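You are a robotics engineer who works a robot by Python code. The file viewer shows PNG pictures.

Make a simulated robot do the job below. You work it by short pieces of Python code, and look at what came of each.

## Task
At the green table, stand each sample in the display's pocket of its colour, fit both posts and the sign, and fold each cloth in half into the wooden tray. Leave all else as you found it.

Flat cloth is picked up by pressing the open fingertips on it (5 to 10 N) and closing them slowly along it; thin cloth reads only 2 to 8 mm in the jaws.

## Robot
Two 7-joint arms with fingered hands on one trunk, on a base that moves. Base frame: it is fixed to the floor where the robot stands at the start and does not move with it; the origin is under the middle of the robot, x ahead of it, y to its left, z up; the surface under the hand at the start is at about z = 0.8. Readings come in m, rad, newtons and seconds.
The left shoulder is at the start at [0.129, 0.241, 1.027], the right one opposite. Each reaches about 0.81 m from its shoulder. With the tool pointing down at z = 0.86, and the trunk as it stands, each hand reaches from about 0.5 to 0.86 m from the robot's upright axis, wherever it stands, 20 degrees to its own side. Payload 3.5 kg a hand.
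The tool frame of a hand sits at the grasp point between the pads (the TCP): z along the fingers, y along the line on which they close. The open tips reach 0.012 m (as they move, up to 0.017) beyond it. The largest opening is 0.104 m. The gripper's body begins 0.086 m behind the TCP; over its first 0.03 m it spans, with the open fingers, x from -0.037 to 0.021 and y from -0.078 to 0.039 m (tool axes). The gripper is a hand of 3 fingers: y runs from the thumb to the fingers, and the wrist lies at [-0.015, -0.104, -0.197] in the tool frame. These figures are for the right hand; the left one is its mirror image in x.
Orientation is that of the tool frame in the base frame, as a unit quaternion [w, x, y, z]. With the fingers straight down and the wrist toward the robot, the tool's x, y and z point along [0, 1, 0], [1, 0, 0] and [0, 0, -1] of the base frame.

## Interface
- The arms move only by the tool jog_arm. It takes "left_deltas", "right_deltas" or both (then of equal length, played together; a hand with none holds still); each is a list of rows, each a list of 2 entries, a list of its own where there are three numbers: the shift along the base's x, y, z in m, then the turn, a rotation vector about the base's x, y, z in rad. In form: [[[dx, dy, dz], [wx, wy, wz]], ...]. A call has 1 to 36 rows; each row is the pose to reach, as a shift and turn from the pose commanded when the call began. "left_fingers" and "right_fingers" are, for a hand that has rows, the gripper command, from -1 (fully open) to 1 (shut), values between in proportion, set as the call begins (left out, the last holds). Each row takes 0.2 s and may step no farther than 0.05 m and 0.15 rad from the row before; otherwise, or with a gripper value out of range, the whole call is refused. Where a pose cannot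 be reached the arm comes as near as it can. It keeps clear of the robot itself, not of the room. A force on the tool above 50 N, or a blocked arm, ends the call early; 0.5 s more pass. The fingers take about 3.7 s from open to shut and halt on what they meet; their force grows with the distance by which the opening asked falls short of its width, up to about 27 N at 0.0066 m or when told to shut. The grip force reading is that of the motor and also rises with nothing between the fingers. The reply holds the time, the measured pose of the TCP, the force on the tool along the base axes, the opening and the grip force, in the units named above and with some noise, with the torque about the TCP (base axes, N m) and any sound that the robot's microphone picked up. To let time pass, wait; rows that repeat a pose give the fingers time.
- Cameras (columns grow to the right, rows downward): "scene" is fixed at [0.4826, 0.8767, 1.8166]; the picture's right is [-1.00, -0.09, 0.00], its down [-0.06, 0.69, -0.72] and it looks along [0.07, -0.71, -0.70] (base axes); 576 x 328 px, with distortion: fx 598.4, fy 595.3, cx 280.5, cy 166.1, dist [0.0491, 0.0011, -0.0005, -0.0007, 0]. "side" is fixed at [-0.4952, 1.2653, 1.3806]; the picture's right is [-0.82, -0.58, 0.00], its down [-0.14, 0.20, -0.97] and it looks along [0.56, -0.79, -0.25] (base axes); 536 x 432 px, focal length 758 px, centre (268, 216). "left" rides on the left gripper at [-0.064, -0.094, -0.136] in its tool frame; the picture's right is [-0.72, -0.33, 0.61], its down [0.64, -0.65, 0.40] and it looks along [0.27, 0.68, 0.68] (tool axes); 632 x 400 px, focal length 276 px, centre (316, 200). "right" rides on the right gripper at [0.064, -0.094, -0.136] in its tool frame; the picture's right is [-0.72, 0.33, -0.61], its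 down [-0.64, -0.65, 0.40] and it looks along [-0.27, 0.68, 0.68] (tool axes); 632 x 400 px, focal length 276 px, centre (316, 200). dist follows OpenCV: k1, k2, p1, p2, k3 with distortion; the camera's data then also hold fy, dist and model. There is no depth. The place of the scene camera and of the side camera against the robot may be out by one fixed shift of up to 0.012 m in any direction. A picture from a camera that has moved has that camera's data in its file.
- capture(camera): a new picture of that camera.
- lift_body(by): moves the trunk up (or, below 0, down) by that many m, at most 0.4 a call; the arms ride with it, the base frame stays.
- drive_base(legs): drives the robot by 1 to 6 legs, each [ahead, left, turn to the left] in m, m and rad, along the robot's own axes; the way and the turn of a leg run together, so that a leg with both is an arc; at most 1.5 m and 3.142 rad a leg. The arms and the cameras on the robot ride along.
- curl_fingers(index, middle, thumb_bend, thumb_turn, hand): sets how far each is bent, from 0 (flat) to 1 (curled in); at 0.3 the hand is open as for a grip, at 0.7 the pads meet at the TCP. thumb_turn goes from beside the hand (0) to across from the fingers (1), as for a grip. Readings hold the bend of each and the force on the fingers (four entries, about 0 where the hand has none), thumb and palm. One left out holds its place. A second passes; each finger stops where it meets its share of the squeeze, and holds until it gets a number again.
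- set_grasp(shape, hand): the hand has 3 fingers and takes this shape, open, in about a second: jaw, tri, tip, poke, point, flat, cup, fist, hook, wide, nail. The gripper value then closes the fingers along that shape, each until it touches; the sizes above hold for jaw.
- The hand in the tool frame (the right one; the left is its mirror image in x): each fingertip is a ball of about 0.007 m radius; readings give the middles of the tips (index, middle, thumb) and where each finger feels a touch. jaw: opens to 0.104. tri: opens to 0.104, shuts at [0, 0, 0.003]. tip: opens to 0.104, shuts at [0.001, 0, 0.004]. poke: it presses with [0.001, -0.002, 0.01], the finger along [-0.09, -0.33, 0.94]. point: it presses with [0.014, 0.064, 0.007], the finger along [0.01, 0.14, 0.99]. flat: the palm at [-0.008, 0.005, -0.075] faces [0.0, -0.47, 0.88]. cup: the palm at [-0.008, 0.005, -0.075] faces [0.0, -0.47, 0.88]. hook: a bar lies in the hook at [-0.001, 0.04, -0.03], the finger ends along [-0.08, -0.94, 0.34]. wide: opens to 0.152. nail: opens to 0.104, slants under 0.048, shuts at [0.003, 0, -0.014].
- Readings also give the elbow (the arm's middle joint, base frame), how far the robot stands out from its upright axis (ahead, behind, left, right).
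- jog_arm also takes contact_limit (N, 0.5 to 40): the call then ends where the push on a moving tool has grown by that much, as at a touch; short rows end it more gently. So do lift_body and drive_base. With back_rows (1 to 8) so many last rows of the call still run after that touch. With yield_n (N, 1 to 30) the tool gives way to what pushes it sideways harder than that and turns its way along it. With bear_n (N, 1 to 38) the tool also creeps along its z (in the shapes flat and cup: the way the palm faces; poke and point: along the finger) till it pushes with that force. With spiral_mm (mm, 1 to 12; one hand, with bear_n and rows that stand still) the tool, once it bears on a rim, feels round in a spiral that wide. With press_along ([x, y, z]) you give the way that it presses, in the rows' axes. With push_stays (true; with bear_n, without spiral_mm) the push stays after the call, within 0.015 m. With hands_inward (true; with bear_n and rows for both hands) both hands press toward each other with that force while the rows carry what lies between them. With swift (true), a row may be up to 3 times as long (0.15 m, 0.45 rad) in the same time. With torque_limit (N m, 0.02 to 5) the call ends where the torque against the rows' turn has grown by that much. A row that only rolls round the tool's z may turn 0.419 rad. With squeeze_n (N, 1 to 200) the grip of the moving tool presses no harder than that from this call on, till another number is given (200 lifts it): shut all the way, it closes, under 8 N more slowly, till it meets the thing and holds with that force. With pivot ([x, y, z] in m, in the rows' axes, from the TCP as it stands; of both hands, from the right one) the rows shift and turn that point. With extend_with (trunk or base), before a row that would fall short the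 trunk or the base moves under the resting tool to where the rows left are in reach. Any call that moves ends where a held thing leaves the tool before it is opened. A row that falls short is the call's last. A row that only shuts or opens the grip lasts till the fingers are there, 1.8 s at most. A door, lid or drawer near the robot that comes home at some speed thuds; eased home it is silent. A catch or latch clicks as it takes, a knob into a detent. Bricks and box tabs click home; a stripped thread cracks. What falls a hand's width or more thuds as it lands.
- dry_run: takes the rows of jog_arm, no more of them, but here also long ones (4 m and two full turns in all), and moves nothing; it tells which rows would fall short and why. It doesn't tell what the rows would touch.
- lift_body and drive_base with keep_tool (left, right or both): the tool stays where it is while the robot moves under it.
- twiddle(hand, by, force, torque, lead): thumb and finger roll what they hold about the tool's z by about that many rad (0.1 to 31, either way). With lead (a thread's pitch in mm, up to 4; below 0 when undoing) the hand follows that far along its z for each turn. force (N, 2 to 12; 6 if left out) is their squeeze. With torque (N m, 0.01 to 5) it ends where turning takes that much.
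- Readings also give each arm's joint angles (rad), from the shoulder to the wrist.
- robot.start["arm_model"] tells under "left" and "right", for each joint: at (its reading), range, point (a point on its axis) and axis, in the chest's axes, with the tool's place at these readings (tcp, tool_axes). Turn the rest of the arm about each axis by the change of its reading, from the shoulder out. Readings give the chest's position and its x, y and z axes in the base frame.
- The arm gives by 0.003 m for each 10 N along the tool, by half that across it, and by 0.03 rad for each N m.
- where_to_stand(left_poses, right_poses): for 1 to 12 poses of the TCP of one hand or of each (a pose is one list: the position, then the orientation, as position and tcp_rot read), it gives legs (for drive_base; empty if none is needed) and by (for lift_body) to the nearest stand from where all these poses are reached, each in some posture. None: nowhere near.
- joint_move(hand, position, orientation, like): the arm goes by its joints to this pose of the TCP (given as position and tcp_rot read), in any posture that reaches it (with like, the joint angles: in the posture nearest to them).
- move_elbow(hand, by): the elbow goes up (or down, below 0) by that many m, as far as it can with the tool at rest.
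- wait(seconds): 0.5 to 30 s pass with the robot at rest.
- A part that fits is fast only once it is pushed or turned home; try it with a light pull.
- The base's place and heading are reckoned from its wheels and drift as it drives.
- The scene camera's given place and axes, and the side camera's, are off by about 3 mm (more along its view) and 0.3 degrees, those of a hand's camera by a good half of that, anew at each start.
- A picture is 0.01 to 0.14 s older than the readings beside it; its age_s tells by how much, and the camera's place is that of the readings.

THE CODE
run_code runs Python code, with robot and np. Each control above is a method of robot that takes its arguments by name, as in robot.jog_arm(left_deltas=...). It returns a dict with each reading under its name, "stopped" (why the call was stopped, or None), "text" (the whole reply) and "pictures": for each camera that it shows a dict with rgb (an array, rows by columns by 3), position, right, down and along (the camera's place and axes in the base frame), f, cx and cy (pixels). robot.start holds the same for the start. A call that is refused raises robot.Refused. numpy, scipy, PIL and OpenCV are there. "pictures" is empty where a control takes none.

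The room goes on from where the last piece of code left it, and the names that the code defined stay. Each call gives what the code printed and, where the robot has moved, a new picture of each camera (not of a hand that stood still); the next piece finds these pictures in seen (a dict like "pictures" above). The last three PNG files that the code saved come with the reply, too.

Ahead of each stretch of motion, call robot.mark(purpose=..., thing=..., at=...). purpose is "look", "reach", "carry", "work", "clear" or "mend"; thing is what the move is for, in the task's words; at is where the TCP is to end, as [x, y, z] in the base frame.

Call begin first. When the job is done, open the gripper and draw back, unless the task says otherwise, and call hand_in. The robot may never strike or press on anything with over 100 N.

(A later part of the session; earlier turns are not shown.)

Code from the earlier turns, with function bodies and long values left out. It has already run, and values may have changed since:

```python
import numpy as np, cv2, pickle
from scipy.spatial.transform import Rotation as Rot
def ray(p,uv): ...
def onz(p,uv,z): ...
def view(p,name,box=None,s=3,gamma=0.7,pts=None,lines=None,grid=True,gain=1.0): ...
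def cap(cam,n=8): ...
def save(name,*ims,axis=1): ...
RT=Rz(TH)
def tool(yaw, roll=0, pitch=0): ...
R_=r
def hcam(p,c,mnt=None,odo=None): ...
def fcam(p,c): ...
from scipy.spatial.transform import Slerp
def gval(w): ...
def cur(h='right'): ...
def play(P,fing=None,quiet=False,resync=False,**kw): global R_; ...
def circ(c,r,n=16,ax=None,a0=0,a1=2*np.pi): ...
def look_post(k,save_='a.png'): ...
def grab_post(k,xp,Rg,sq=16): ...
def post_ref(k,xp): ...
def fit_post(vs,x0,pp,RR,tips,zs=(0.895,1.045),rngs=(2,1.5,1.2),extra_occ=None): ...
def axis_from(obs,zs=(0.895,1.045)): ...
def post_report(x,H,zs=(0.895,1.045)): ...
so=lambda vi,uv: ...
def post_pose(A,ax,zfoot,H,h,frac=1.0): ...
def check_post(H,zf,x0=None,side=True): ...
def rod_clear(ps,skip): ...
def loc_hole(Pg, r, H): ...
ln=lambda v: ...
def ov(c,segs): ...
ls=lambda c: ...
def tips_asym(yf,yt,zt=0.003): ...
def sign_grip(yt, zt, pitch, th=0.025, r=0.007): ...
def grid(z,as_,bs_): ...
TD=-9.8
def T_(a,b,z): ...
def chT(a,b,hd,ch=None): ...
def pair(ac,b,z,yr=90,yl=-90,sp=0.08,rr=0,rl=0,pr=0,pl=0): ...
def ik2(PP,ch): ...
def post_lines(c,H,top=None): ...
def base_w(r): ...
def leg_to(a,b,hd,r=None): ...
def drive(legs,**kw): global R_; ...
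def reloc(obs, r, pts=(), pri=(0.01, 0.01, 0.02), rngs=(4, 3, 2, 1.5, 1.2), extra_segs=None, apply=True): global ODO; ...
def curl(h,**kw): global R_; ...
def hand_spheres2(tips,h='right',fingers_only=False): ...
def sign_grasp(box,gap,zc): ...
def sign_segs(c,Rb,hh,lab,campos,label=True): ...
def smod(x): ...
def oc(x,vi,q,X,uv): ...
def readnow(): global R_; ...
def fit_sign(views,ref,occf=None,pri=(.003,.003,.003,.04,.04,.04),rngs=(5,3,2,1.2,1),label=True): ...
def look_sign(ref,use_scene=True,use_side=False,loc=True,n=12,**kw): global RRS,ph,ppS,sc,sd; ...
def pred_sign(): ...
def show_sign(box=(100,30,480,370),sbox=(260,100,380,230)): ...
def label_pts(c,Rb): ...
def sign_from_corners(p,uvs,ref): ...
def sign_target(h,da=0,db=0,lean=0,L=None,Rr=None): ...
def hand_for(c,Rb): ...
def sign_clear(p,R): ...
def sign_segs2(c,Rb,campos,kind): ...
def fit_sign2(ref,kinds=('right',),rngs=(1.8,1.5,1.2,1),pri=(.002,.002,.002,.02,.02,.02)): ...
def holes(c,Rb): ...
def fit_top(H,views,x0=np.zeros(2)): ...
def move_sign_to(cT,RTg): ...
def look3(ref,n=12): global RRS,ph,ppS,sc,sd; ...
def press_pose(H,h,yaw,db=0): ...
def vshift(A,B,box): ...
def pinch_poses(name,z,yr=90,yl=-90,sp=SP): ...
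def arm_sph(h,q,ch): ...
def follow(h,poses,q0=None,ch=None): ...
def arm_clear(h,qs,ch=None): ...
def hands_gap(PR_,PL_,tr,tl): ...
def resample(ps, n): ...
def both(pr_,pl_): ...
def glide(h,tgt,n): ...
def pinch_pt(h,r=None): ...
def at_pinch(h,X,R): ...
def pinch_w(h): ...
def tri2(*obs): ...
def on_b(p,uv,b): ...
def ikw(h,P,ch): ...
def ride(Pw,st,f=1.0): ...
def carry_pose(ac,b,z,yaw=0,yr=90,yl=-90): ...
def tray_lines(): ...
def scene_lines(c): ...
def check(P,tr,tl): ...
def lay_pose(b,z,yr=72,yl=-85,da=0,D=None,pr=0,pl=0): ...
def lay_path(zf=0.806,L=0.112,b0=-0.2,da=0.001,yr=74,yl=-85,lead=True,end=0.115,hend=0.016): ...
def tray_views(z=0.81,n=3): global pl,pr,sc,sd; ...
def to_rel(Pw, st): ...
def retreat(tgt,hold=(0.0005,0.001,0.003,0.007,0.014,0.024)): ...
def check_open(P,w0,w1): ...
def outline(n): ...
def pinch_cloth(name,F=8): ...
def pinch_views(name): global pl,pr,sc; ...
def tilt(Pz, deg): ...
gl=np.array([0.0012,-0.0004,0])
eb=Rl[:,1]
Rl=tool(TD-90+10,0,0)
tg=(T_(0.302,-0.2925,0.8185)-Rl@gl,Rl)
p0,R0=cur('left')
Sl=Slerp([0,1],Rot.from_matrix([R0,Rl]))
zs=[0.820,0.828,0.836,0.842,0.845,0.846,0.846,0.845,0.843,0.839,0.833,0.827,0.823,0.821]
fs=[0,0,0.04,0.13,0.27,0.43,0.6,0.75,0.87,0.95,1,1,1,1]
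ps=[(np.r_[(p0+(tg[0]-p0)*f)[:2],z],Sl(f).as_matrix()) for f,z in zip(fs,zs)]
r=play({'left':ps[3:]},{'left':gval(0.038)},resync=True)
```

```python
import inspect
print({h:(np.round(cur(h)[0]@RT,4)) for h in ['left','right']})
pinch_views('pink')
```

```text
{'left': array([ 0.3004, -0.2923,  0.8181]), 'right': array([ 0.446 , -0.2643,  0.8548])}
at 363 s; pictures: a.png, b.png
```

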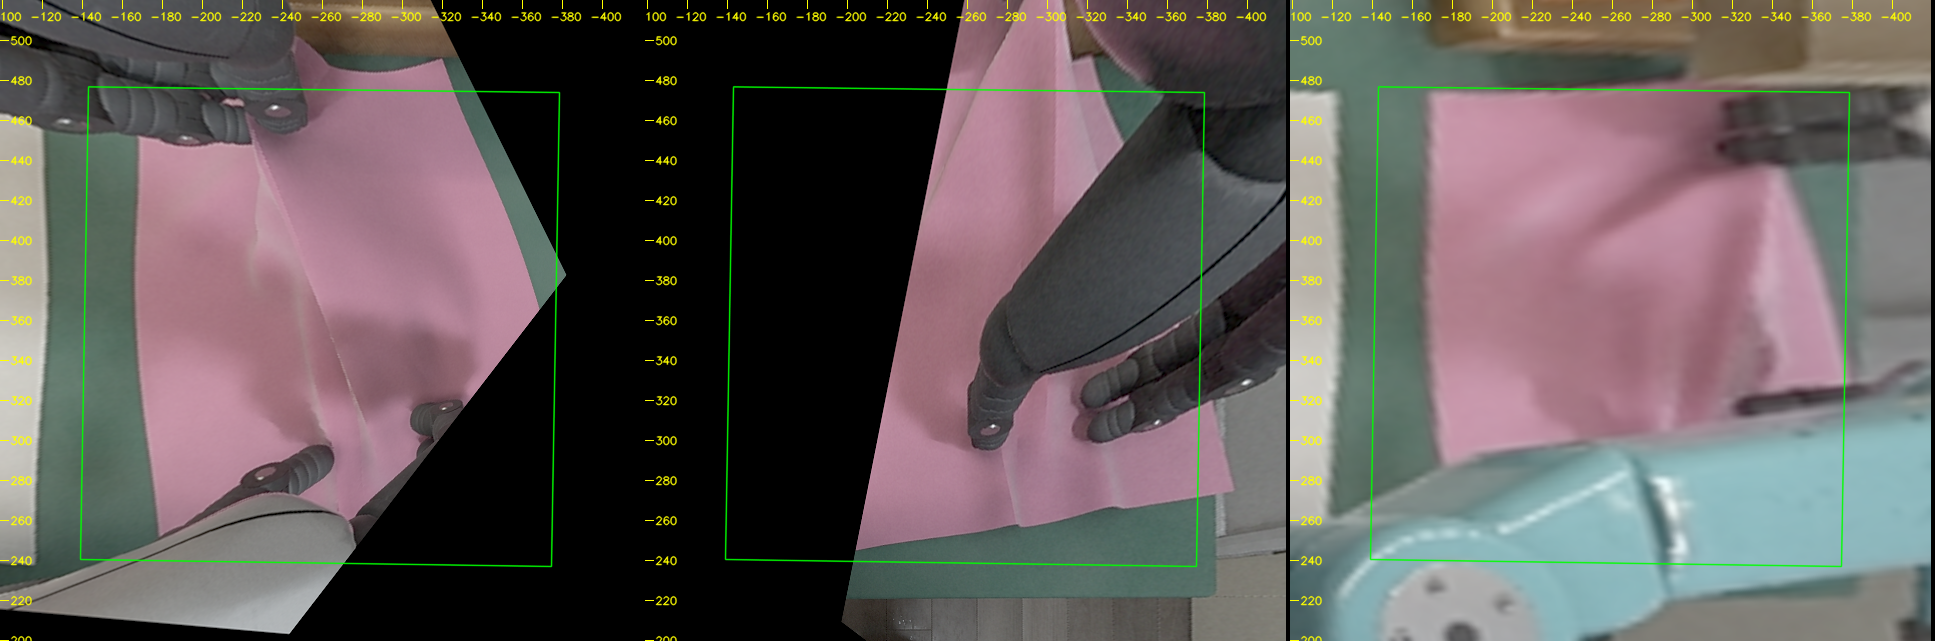

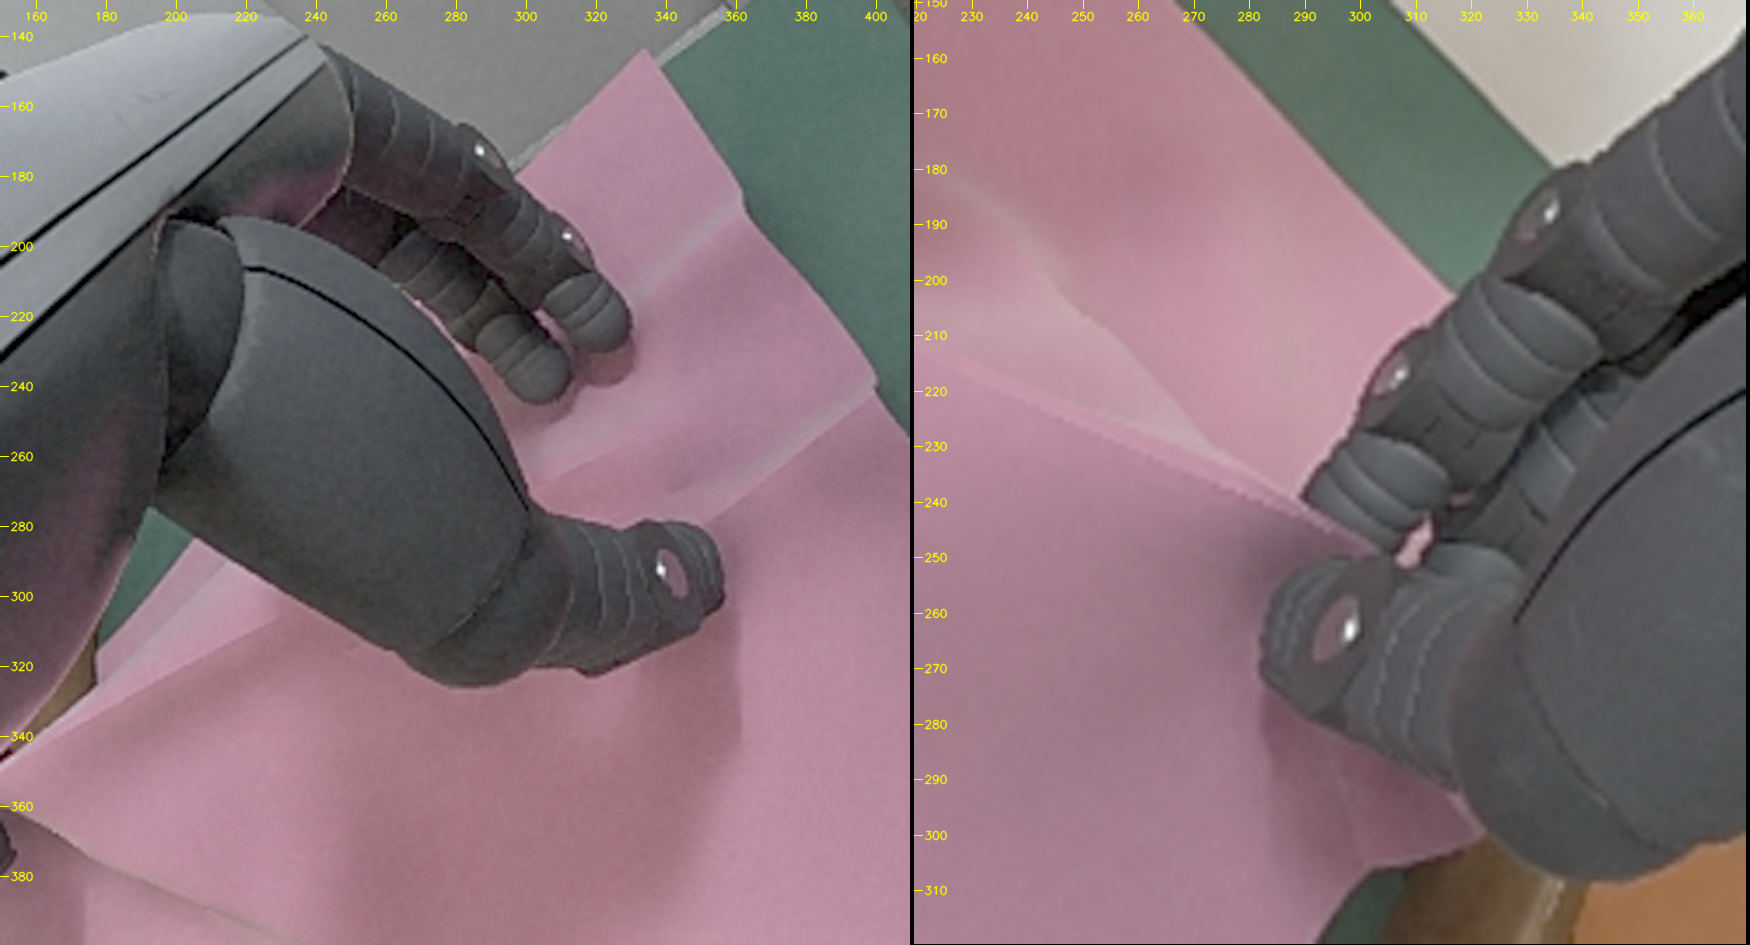

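```python
robot.mark(purpose='work',thing='pink cloth',at=[float(x) for x in cur('left')[0]-[0,0,0.004]])
play({'left':[cur('left')]*4},bear_n=6)
play({'left':[cur('left')]*10},{'left':1},bear_n=6,squeeze_n=15)
pinch_views('pink')
```

```text
left err mm [-0.  -0.7 -5.2] deg [-0.11  0.    0.  ]
t 365.1 stopped None
left p [0.2477, -0.3454, 0.8129] F [-0.4, 0.1, 4.2] M [0.05, -0.02, 0.0] w 0.0384 gf 0.1 bend [0.56, 0.56, 0.55, 1.0] ff [0.1, 0.1, 0.1, 0.0, 0.0, 0.0]
left joints allow a turn about the tool's z of: [1.396, -2.618]
left err mm [0.6 0.3 0. ] deg [ 0.   -0.11  0.11]
t 370.6 stopped None
left p [0.2483, -0.3451, 0.8129] F [0.1, -0.9, 4.6] M [0.17, -0.06, -0.03] w 0.0018 gf 14.6 bend [0.66, 0.69, 0.7, 1.0] ff [0.0, 0.0, 0.0, 0.0, 0.1, 0.0]
left joints allow a turn about the tool's z of: [1.396, -2.618]
at 371 s; pictures: scene, left, side, a.png, b.png
```

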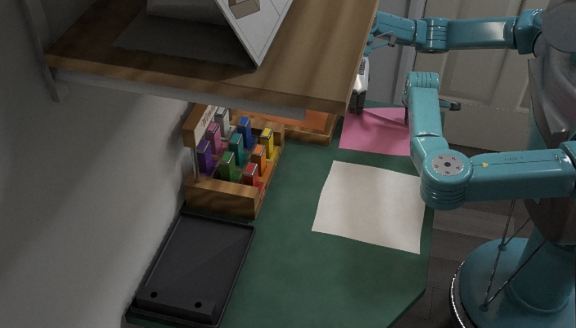

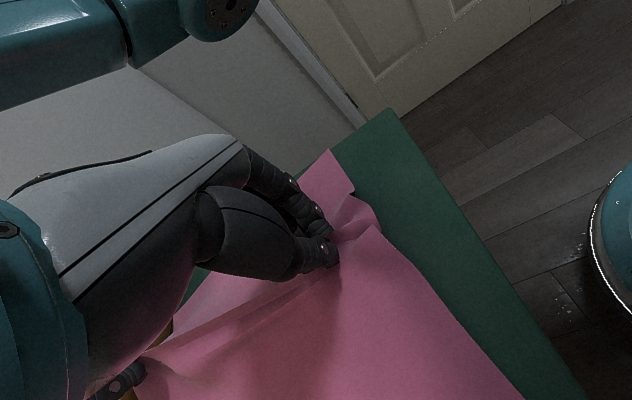

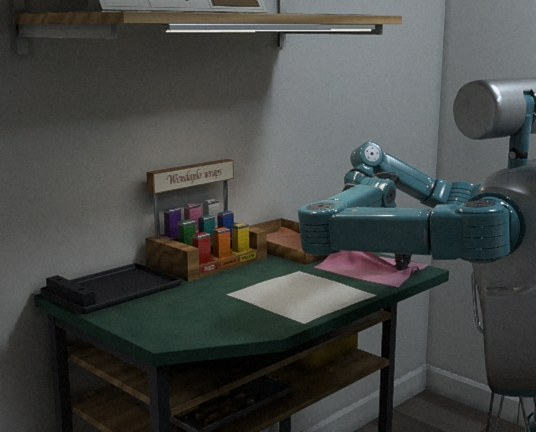

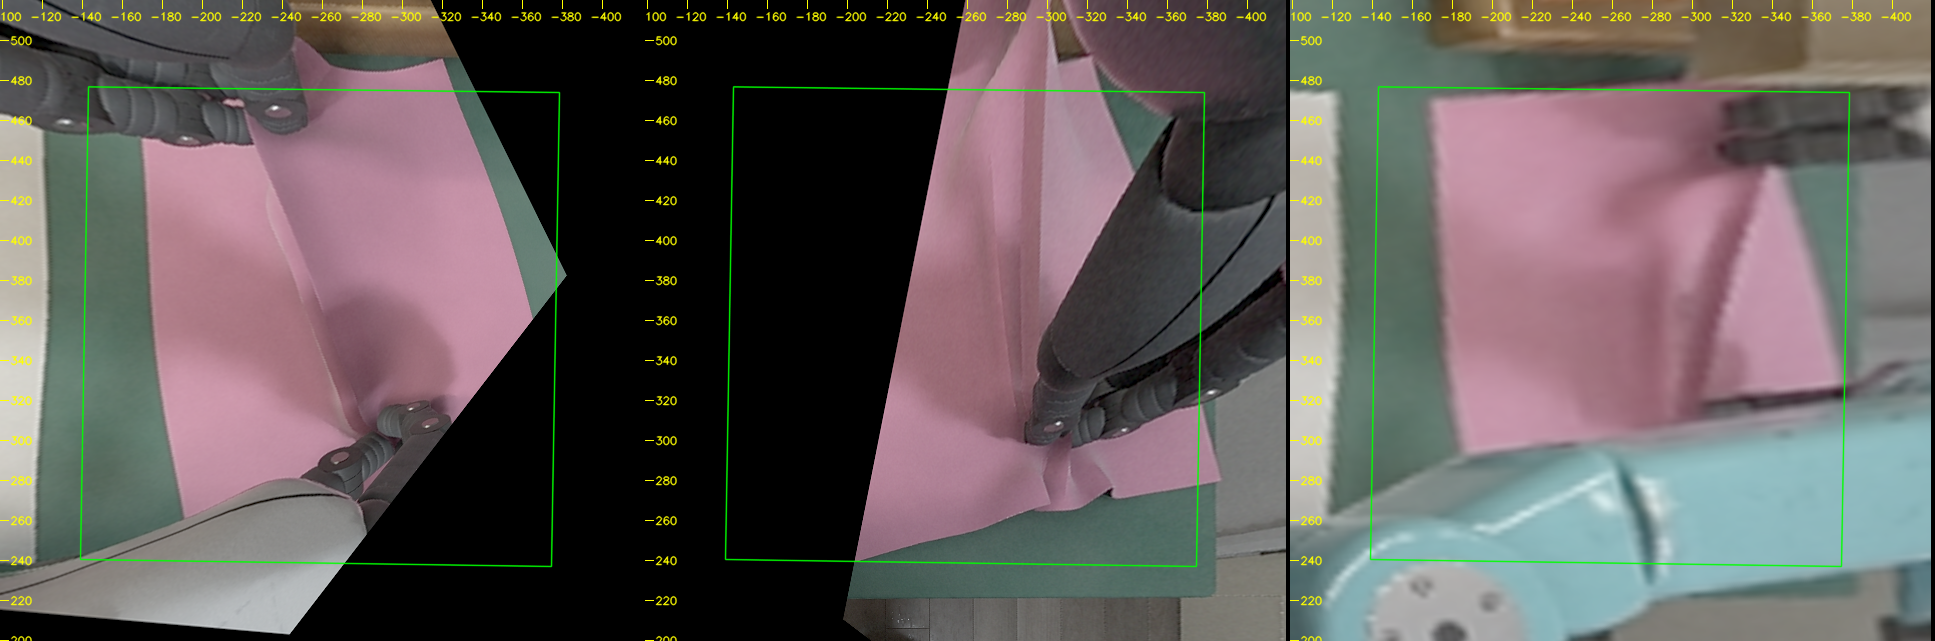

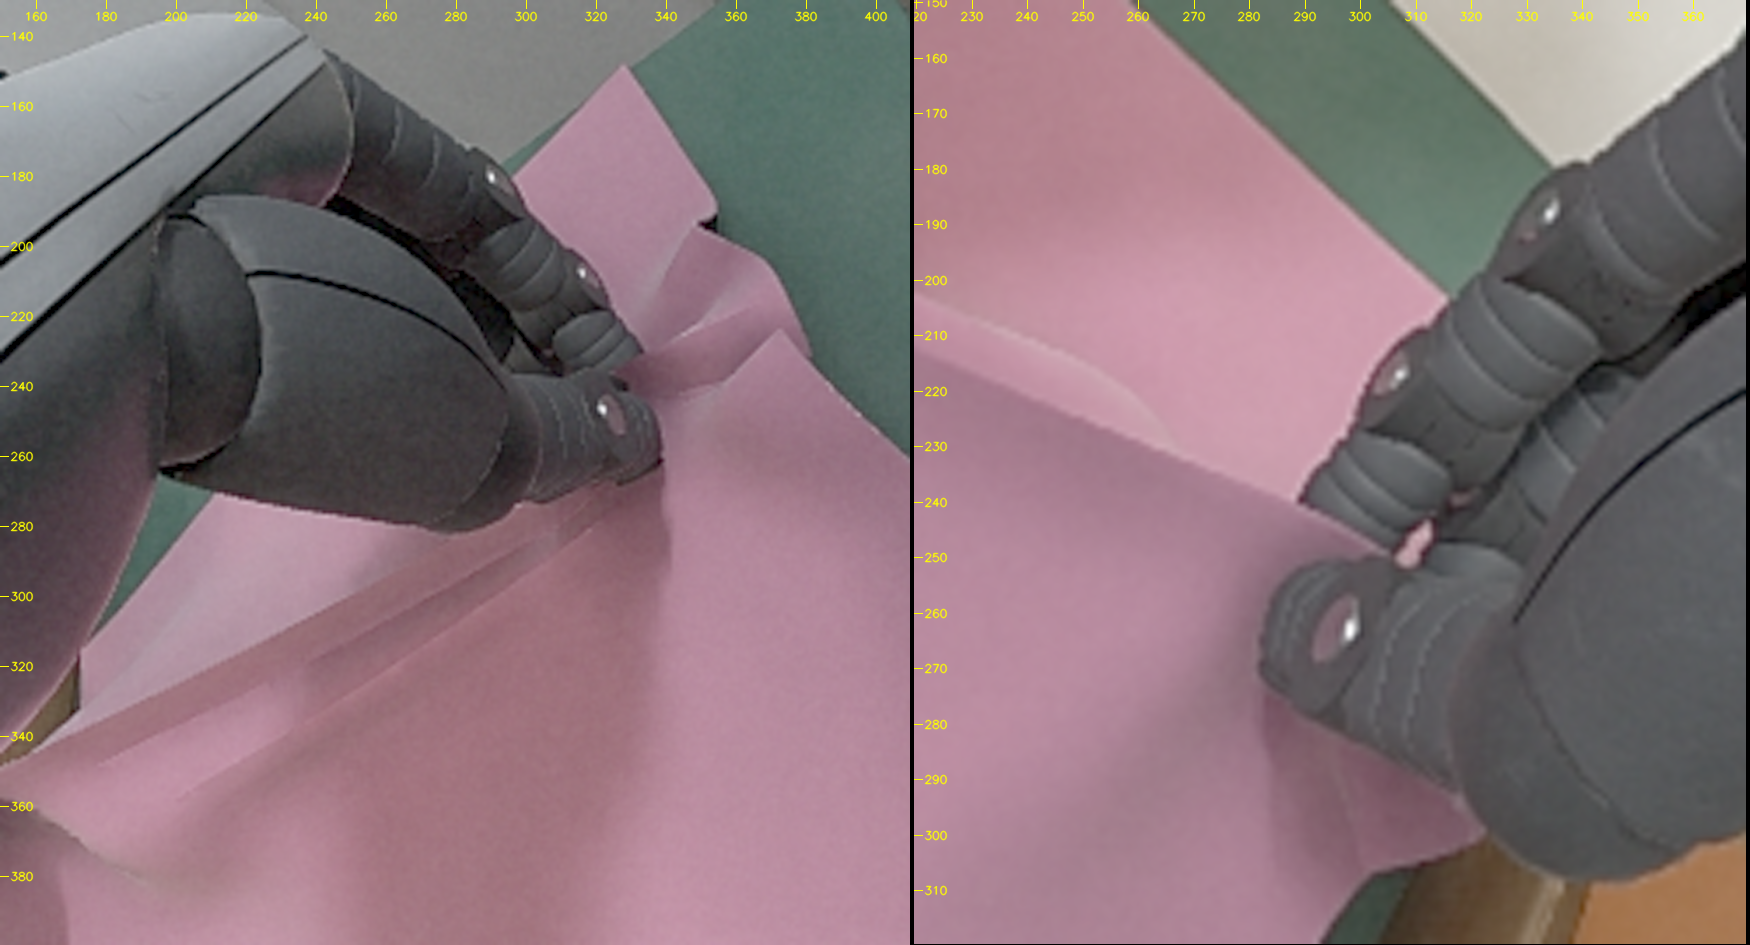

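```python
p,R=cur('left')
robot.mark(purpose='carry',thing='pink cloth',at=[float(x) for x in p+[0,0,0.042]])
play({'left':[(p+[0,0,z],R) for z in (0.002,0.007,0.014,0.022,0.030,0.037,0.042)]},resync=True)
print(R_['text'][:600])
pinch_views('pink')
```

```text
left err mm [-0.8  0.3 -2.7] deg [ 0.11  0.12 -0.11]
t 372.3 stopped None
left p [0.2475, -0.3448, 0.8522] F [-0.1, -0.8, -0.2] M [0.11, -0.01, -0.02] w 0.0006 gf 15.1 bend [0.66, 0.69, 0.7, 1.0] ff [0.0, 0.0, 0.0, 0.1, 0.0, 0.1]
left joints allow a turn about the tool's z of: [1.745, -2.618]
t: 372.3
left_position: [0.2475, -0.3448, 0.8522]
left_tcp_rot: [-0.004, 1.0, 0.0, -0.003]
left_wrist_force: [-0.1, -0.8, -0.2]
left_moment: [0.11, -0.01, -0.02]
left_grip_width: 0.0006
left_grip_force: 15.1
left_shape: jaw
left_bend: [0.66, 0.69, 0.7, 1.0]
left_finger forces: [0.0, 0.0, 0.0, 0.1, 0.0, 0.1]
left_fingertips: [[-0.0065, 0.0146, 0.0033], [0.011, 0.0081, 0.0037], [-0.0013, 0.0, 0.002]]
left_joint angles: [1.834, 0.236, -1.438, 1.806, 1.545, -1.063, 0.023]
left_elbow: [0.24, 0.035, 1.015]
right_position: [0.3961, -0.3423, 0.8547]
right_tcp_rot: [-0.002, 0.042, 0.999, 0.003]
right_w
at 372 s; pictures: scene, left, side, a.png, b.png
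```

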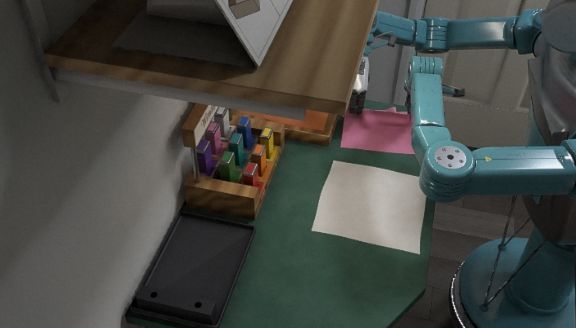

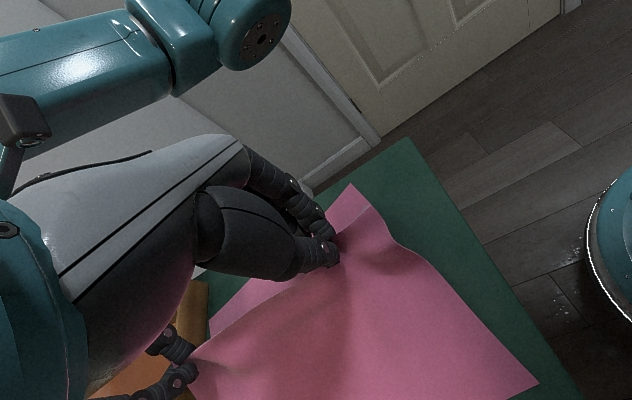

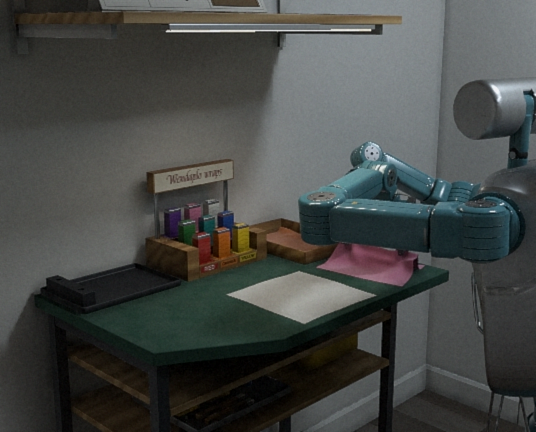

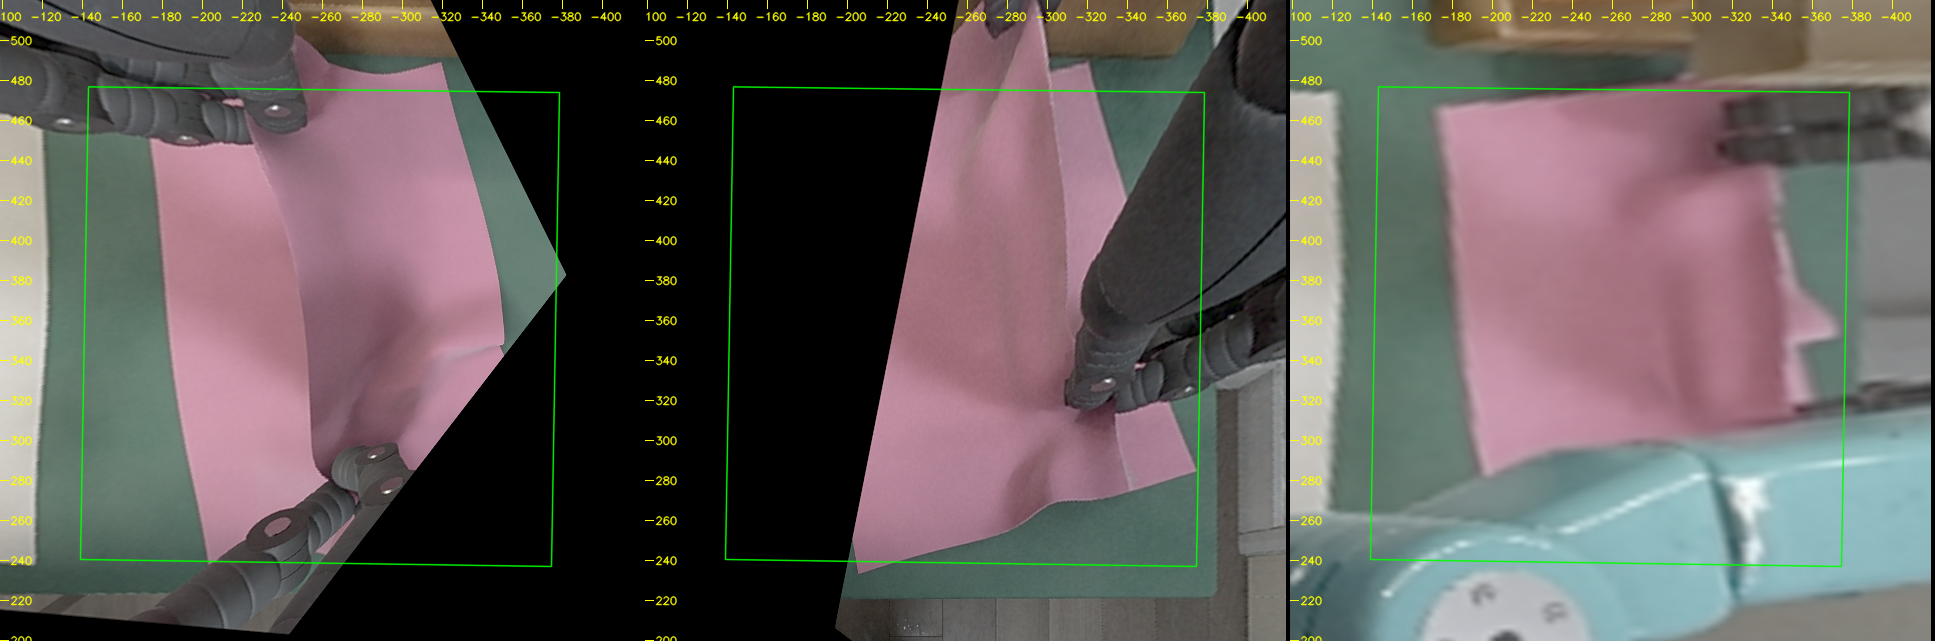

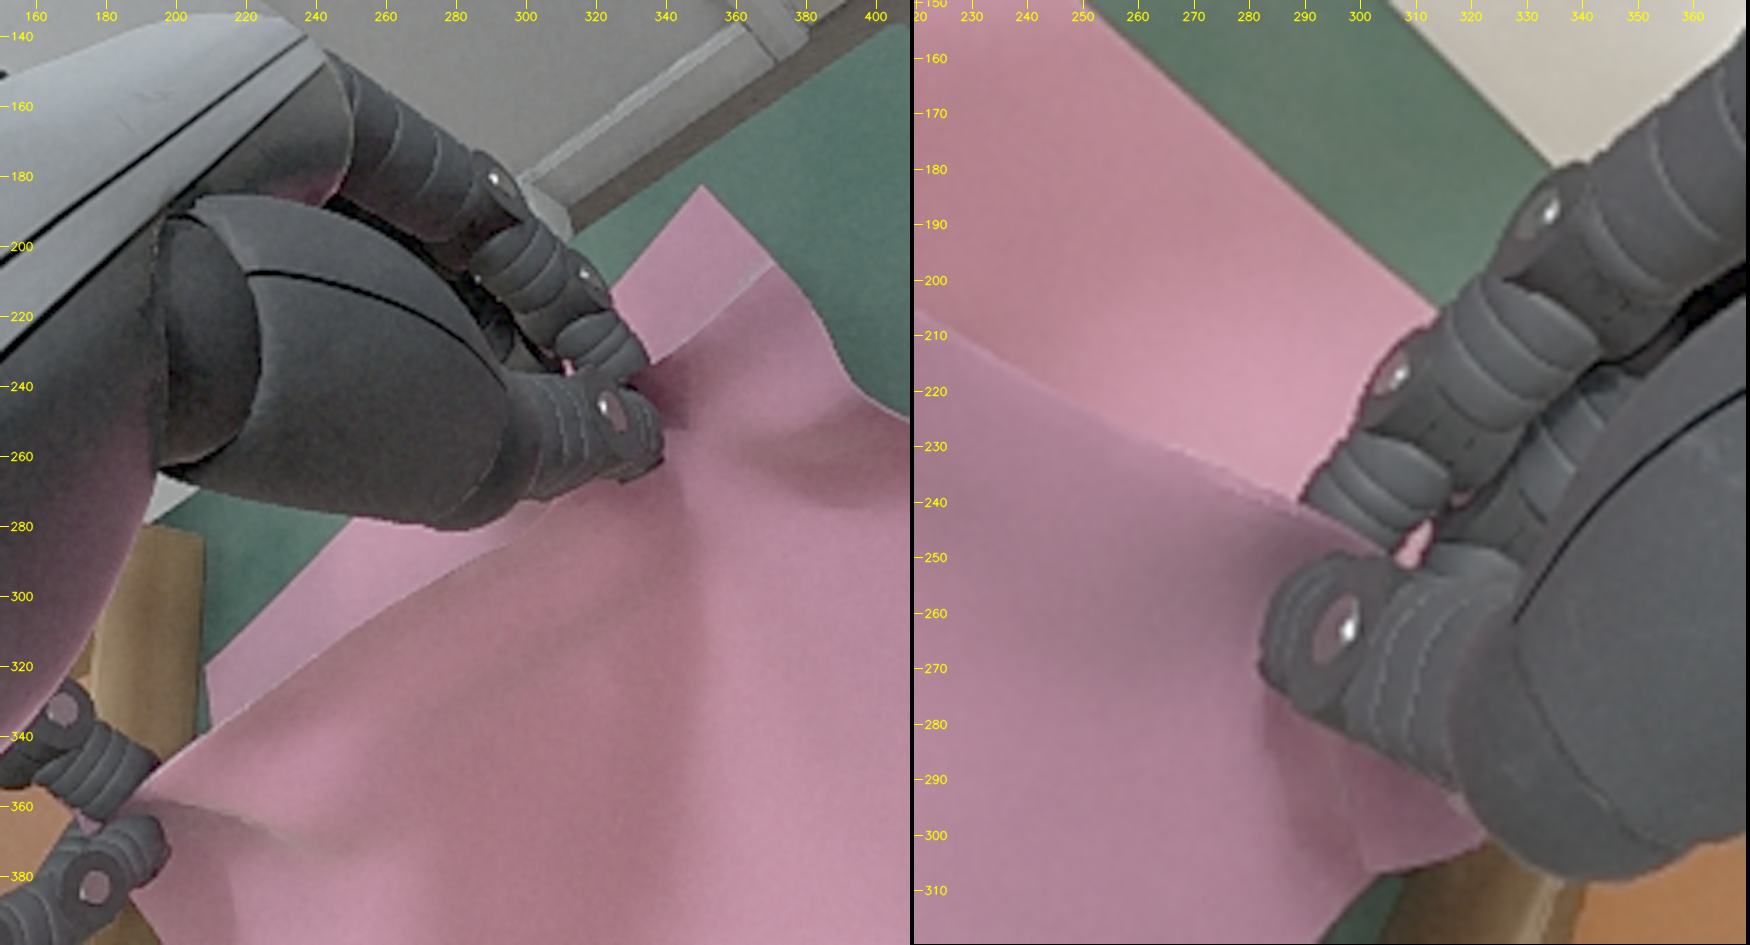

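```python
G_={h:pinch_pt(h) for h in('right','left')}; print(G_)
pw={h:pinch_w(h)@RT for h in G_}; print(pw); Dp=float(np.linalg.norm(pw['right']-pw['left'])); print(Dp)
tr=np.array(R_['right_fingertips']); tl=np.array(R_['left_fingertips'])*[-1,1,1]
print(tr,tl)
print(R_['right_joint angles'],R_['left_joint angles'])
pr=hcam(cap('right',3),'right'); pl=hcam(cap('left',3),'left'); sd=fcam(cap('side',3),'side')
save('a.png',view(pr,None,(0,0,632,400),s=2,gamma=0.6))
save('b.png',view(sd,None,(300,220,450,300),s=9,gamma=0.55))
```

```text
{'right': array([ 0.0008, -0.0038,  0.0016]), 'left': array([0.0005, 0.0057, 0.0027])}
{'right': array([ 0.4456, -0.2682,  0.8532]), 'left': array([ 0.3016, -0.298 ,  0.8494])}
0.14701518279334322
[[ 0.0057  0.0052  0.0014]
 [-0.01   -0.002   0.0036]
 [ 0.0038 -0.0093  0.0007]] [[ 0.0065  0.0146  0.0033]
 [-0.011   0.0081  0.0037]
 [ 0.0013  0.      0.002 ]]
[1.47, 0.412, -0.777, 1.426, 1.489, -1.583, -0.672] [1.834, 0.236, -1.438, 1.806, 1.545, -1.063, 0.023]
at 372 s; pictures: a.png, b.png
```

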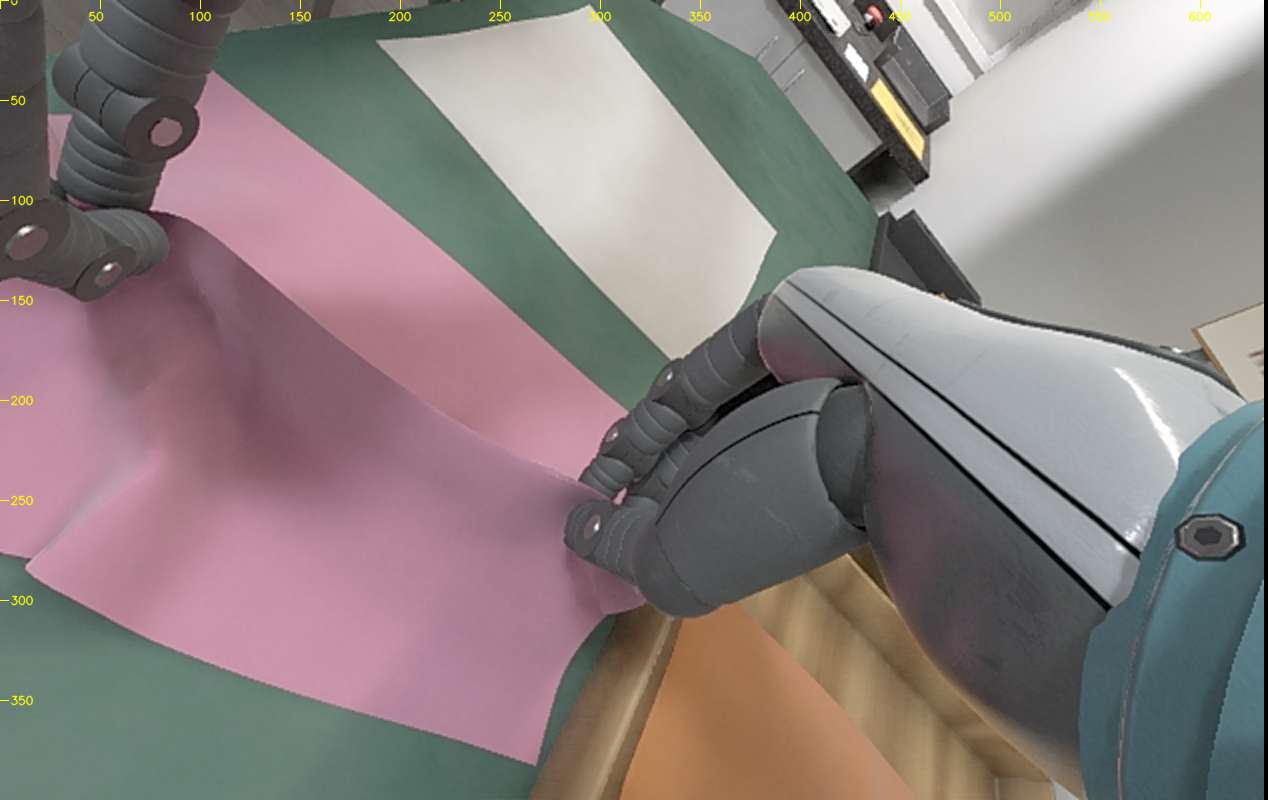

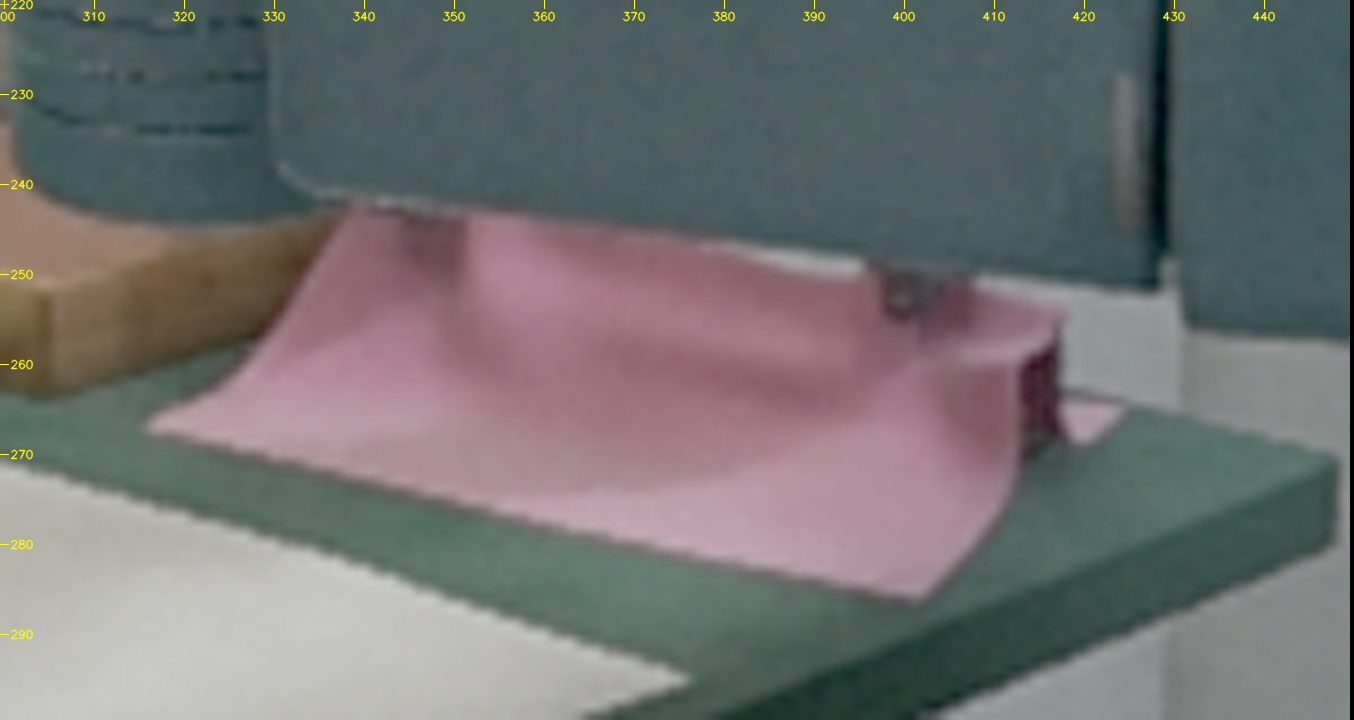

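```python
Dp=0.151
tg=carry_pose(0.385,-0.27,0.985,yaw=3,yr=88,yl=-88)
n=14
P={}
for h in tg:
    p0,R0=cur(h); u=np.linspace(0,1,n+1)[1:]; s=u*u*(3-2*u); s2=s**1.8; Sl=Slerp([0,1],Rot.from_matrix([R0,tg[h][1]]))
    d=tg[h][0]-p0
    P[h]=[(p0+d*[x2,x2,x],Sl(x2).as_matrix()) for x,x2 in zip(s,s2)]
print([round(float(np.linalg.norm((a[0]+a[1]@G_['right'])-(b[0]+b[1]@G_['left']))),4) for a,b in zip(P['right'],P['left'])])
check(P,tr,tl)
robot.mark(purpose='carry',thing='pink cloth',at=[float(x) for x in tg['right'][0]])
play(P)
pr=hcam(cap('right',3),'right'); pl=hcam(cap('left',3),'left'); sd=fcam(cap('side',3),'side'); sc=fcam(cap('scene',3),'scene')
save('a.png',view(pr,None,(0,0,632,400),s=1.5,gamma=0.6),view(pl,None,(0,0,632,400),s=1.5,gamma=0.6))
save('b.png',view(sd,None,(300,170,450,300),s=6,gamma=0.55),view(sc,None,(320,40,460,170),s=6,gamma=0.55))
```

```text
[0.147, 0.147, 0.1471, 0.1471, 0.1473, 0.1475, 0.1478, 0.1482, 0.1487, 0.1493, 0.1499, 0.1505, 0.1509, 0.151]
14 right ((34.5, 'trayF', 'middle2'), 0) left ((133.7, 'shelf', 'flange'), 13) gap 0.079
right 0.0001 [ 1.78  0.32 -0.74  1.22  1.54 -1.74 -0.56] (115, 'shelf', 13)
left 0.0001 [ 2.03  0.23 -1.22  1.64  1.86 -1.3  -0.16] (128, 'shelf', 13)
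every row is in reach
right err mm [ 0.5 -0.8 -0.3] deg [ 0.11 -0.12 -0.03]
left err mm [ 0.3 -0.3 -0.2] deg [0.12 0.22 0.45]
t 375.5 stopped None
right p [0.4118, -0.3435, 0.9863] F [0.5, -0.5, -0.6] M [0.1, 0.06, 0.02] w 0.0036 gf 14.6 bend [0.71, 0.72, 0.65, 1.0] ff [0.0, 0.1, 0.1, 0.0, 0.0, 0.0]
left p [0.2603, -0.3228, 0.9875] F [-0.9, -0.4, -0.3] M [0.03, -0.12, 0.05] w 0.0006 gf 14.5 bend [0.66, 0.69, 0.7, 1.0] ff [0.0, 0.0, 0.1, 0.1, 0.0, 0.0]
left joints allow a turn about the tool's z of: [1.396, -2.967] | right joints allow a turn about the tool's z of: [1.222, -0.698]
at 384 s; pictures: scene, right, left, side, a.png, b.png
```

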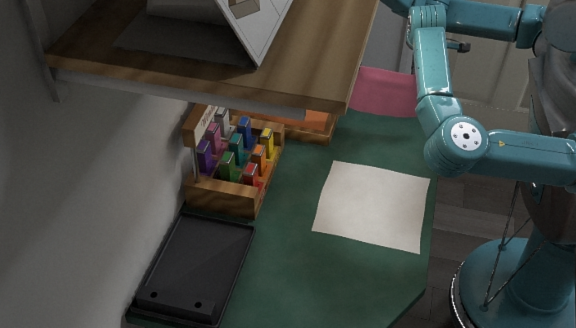

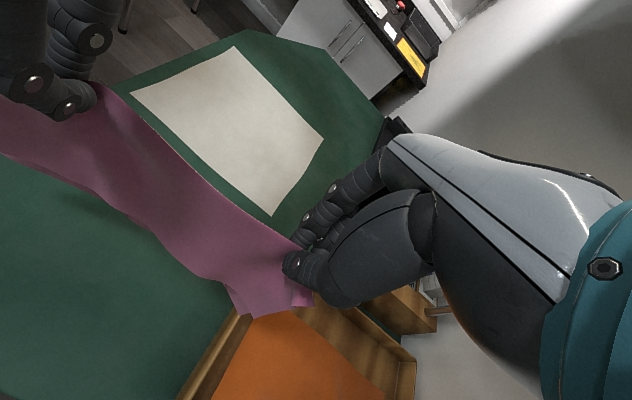

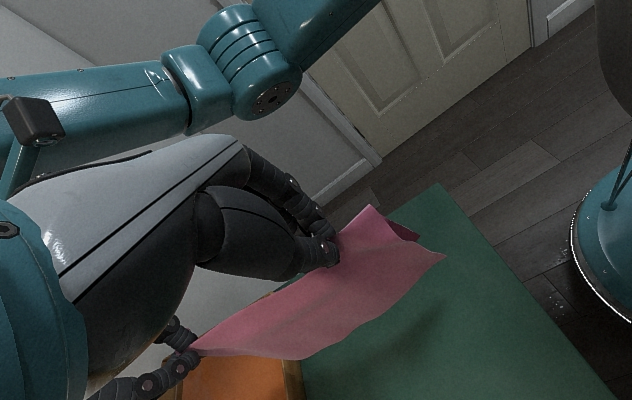

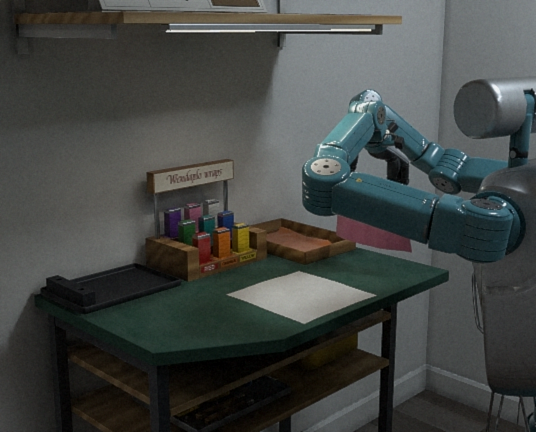

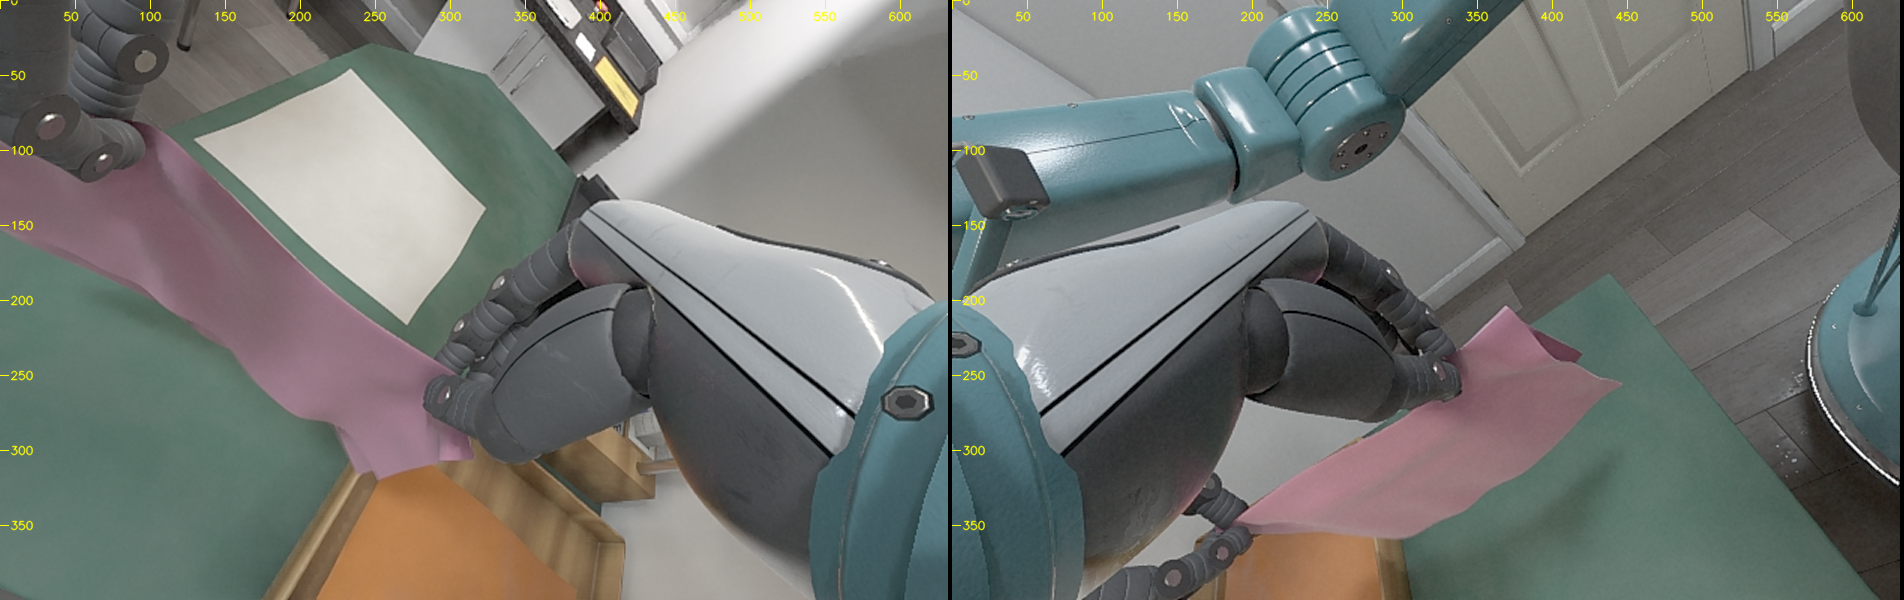

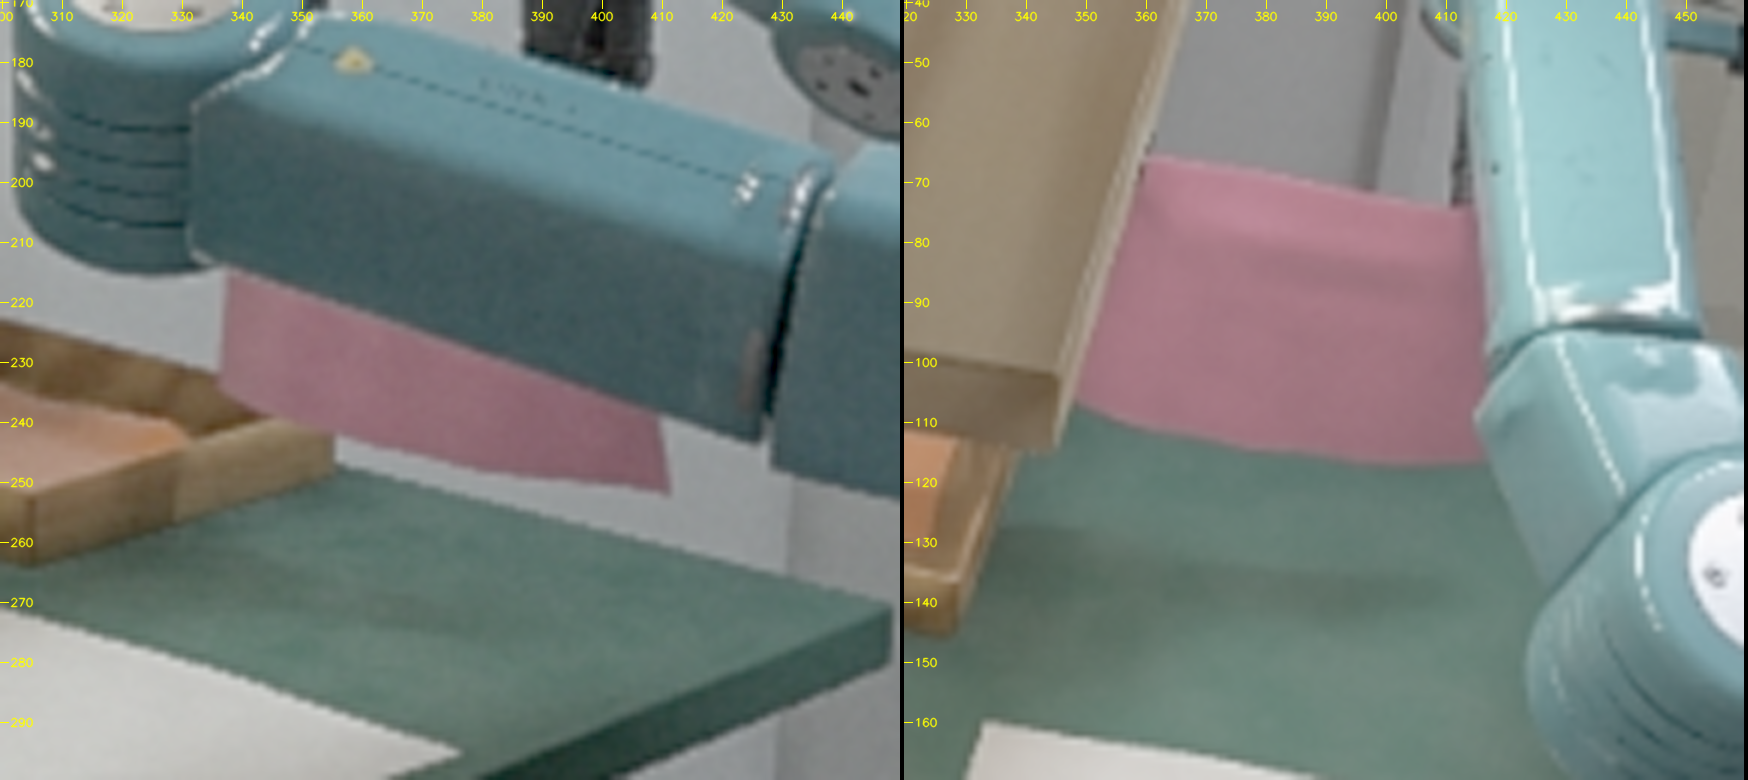

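```python
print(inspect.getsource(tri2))
def onb(c,uv,b):
    o,d=ray(c,*uv) if False else (None,None)
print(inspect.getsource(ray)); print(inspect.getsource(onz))
save('a.png',view(pl,None,(330,185,460,290),s=7,gamma=0.6),view(pr,None,(200,245,330,350),s=7,gamma=0.6))
print({h:(pinch_w(h)@RT).round(4) for h in G_})
```

```text
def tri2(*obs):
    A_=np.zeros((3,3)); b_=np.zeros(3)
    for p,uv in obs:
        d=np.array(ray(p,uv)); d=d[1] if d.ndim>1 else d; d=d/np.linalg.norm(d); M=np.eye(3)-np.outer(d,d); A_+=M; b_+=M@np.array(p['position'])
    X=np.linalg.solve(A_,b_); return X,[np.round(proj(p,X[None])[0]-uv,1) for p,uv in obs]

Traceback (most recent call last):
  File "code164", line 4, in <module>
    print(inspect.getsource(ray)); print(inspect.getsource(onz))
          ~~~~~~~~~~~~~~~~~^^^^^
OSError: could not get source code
at 384 s; pictures: none, as the robot has not moved
```

```python
save('a.png',view(pl,None,(330,185,460,290),s=7,gamma=0.6),view(pr,None,(200,245,330,350),s=7,gamma=0.6))
print({h:(pinch_w(h)@RT).round(4) for h in G_})
print(ray(pl,(446,256)))
X,e=tri2((pl,(446,256)),(sd,(411,252))); print(X@RT,e)
```

```text
{'right': array([ 0.4604, -0.266 ,  0.985 ]), 'left': array([ 0.3096, -0.274 ,  0.985 ])}
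(array([ 0.203 , -0.2182,  1.124 ]), array([ 0.0182, -0.3529, -0.9355]))
[ 0.259  -0.277   0.8621] [array([-0. , -0.1]), array([0., 0.])]
at 384 s; pictures: a.png
```

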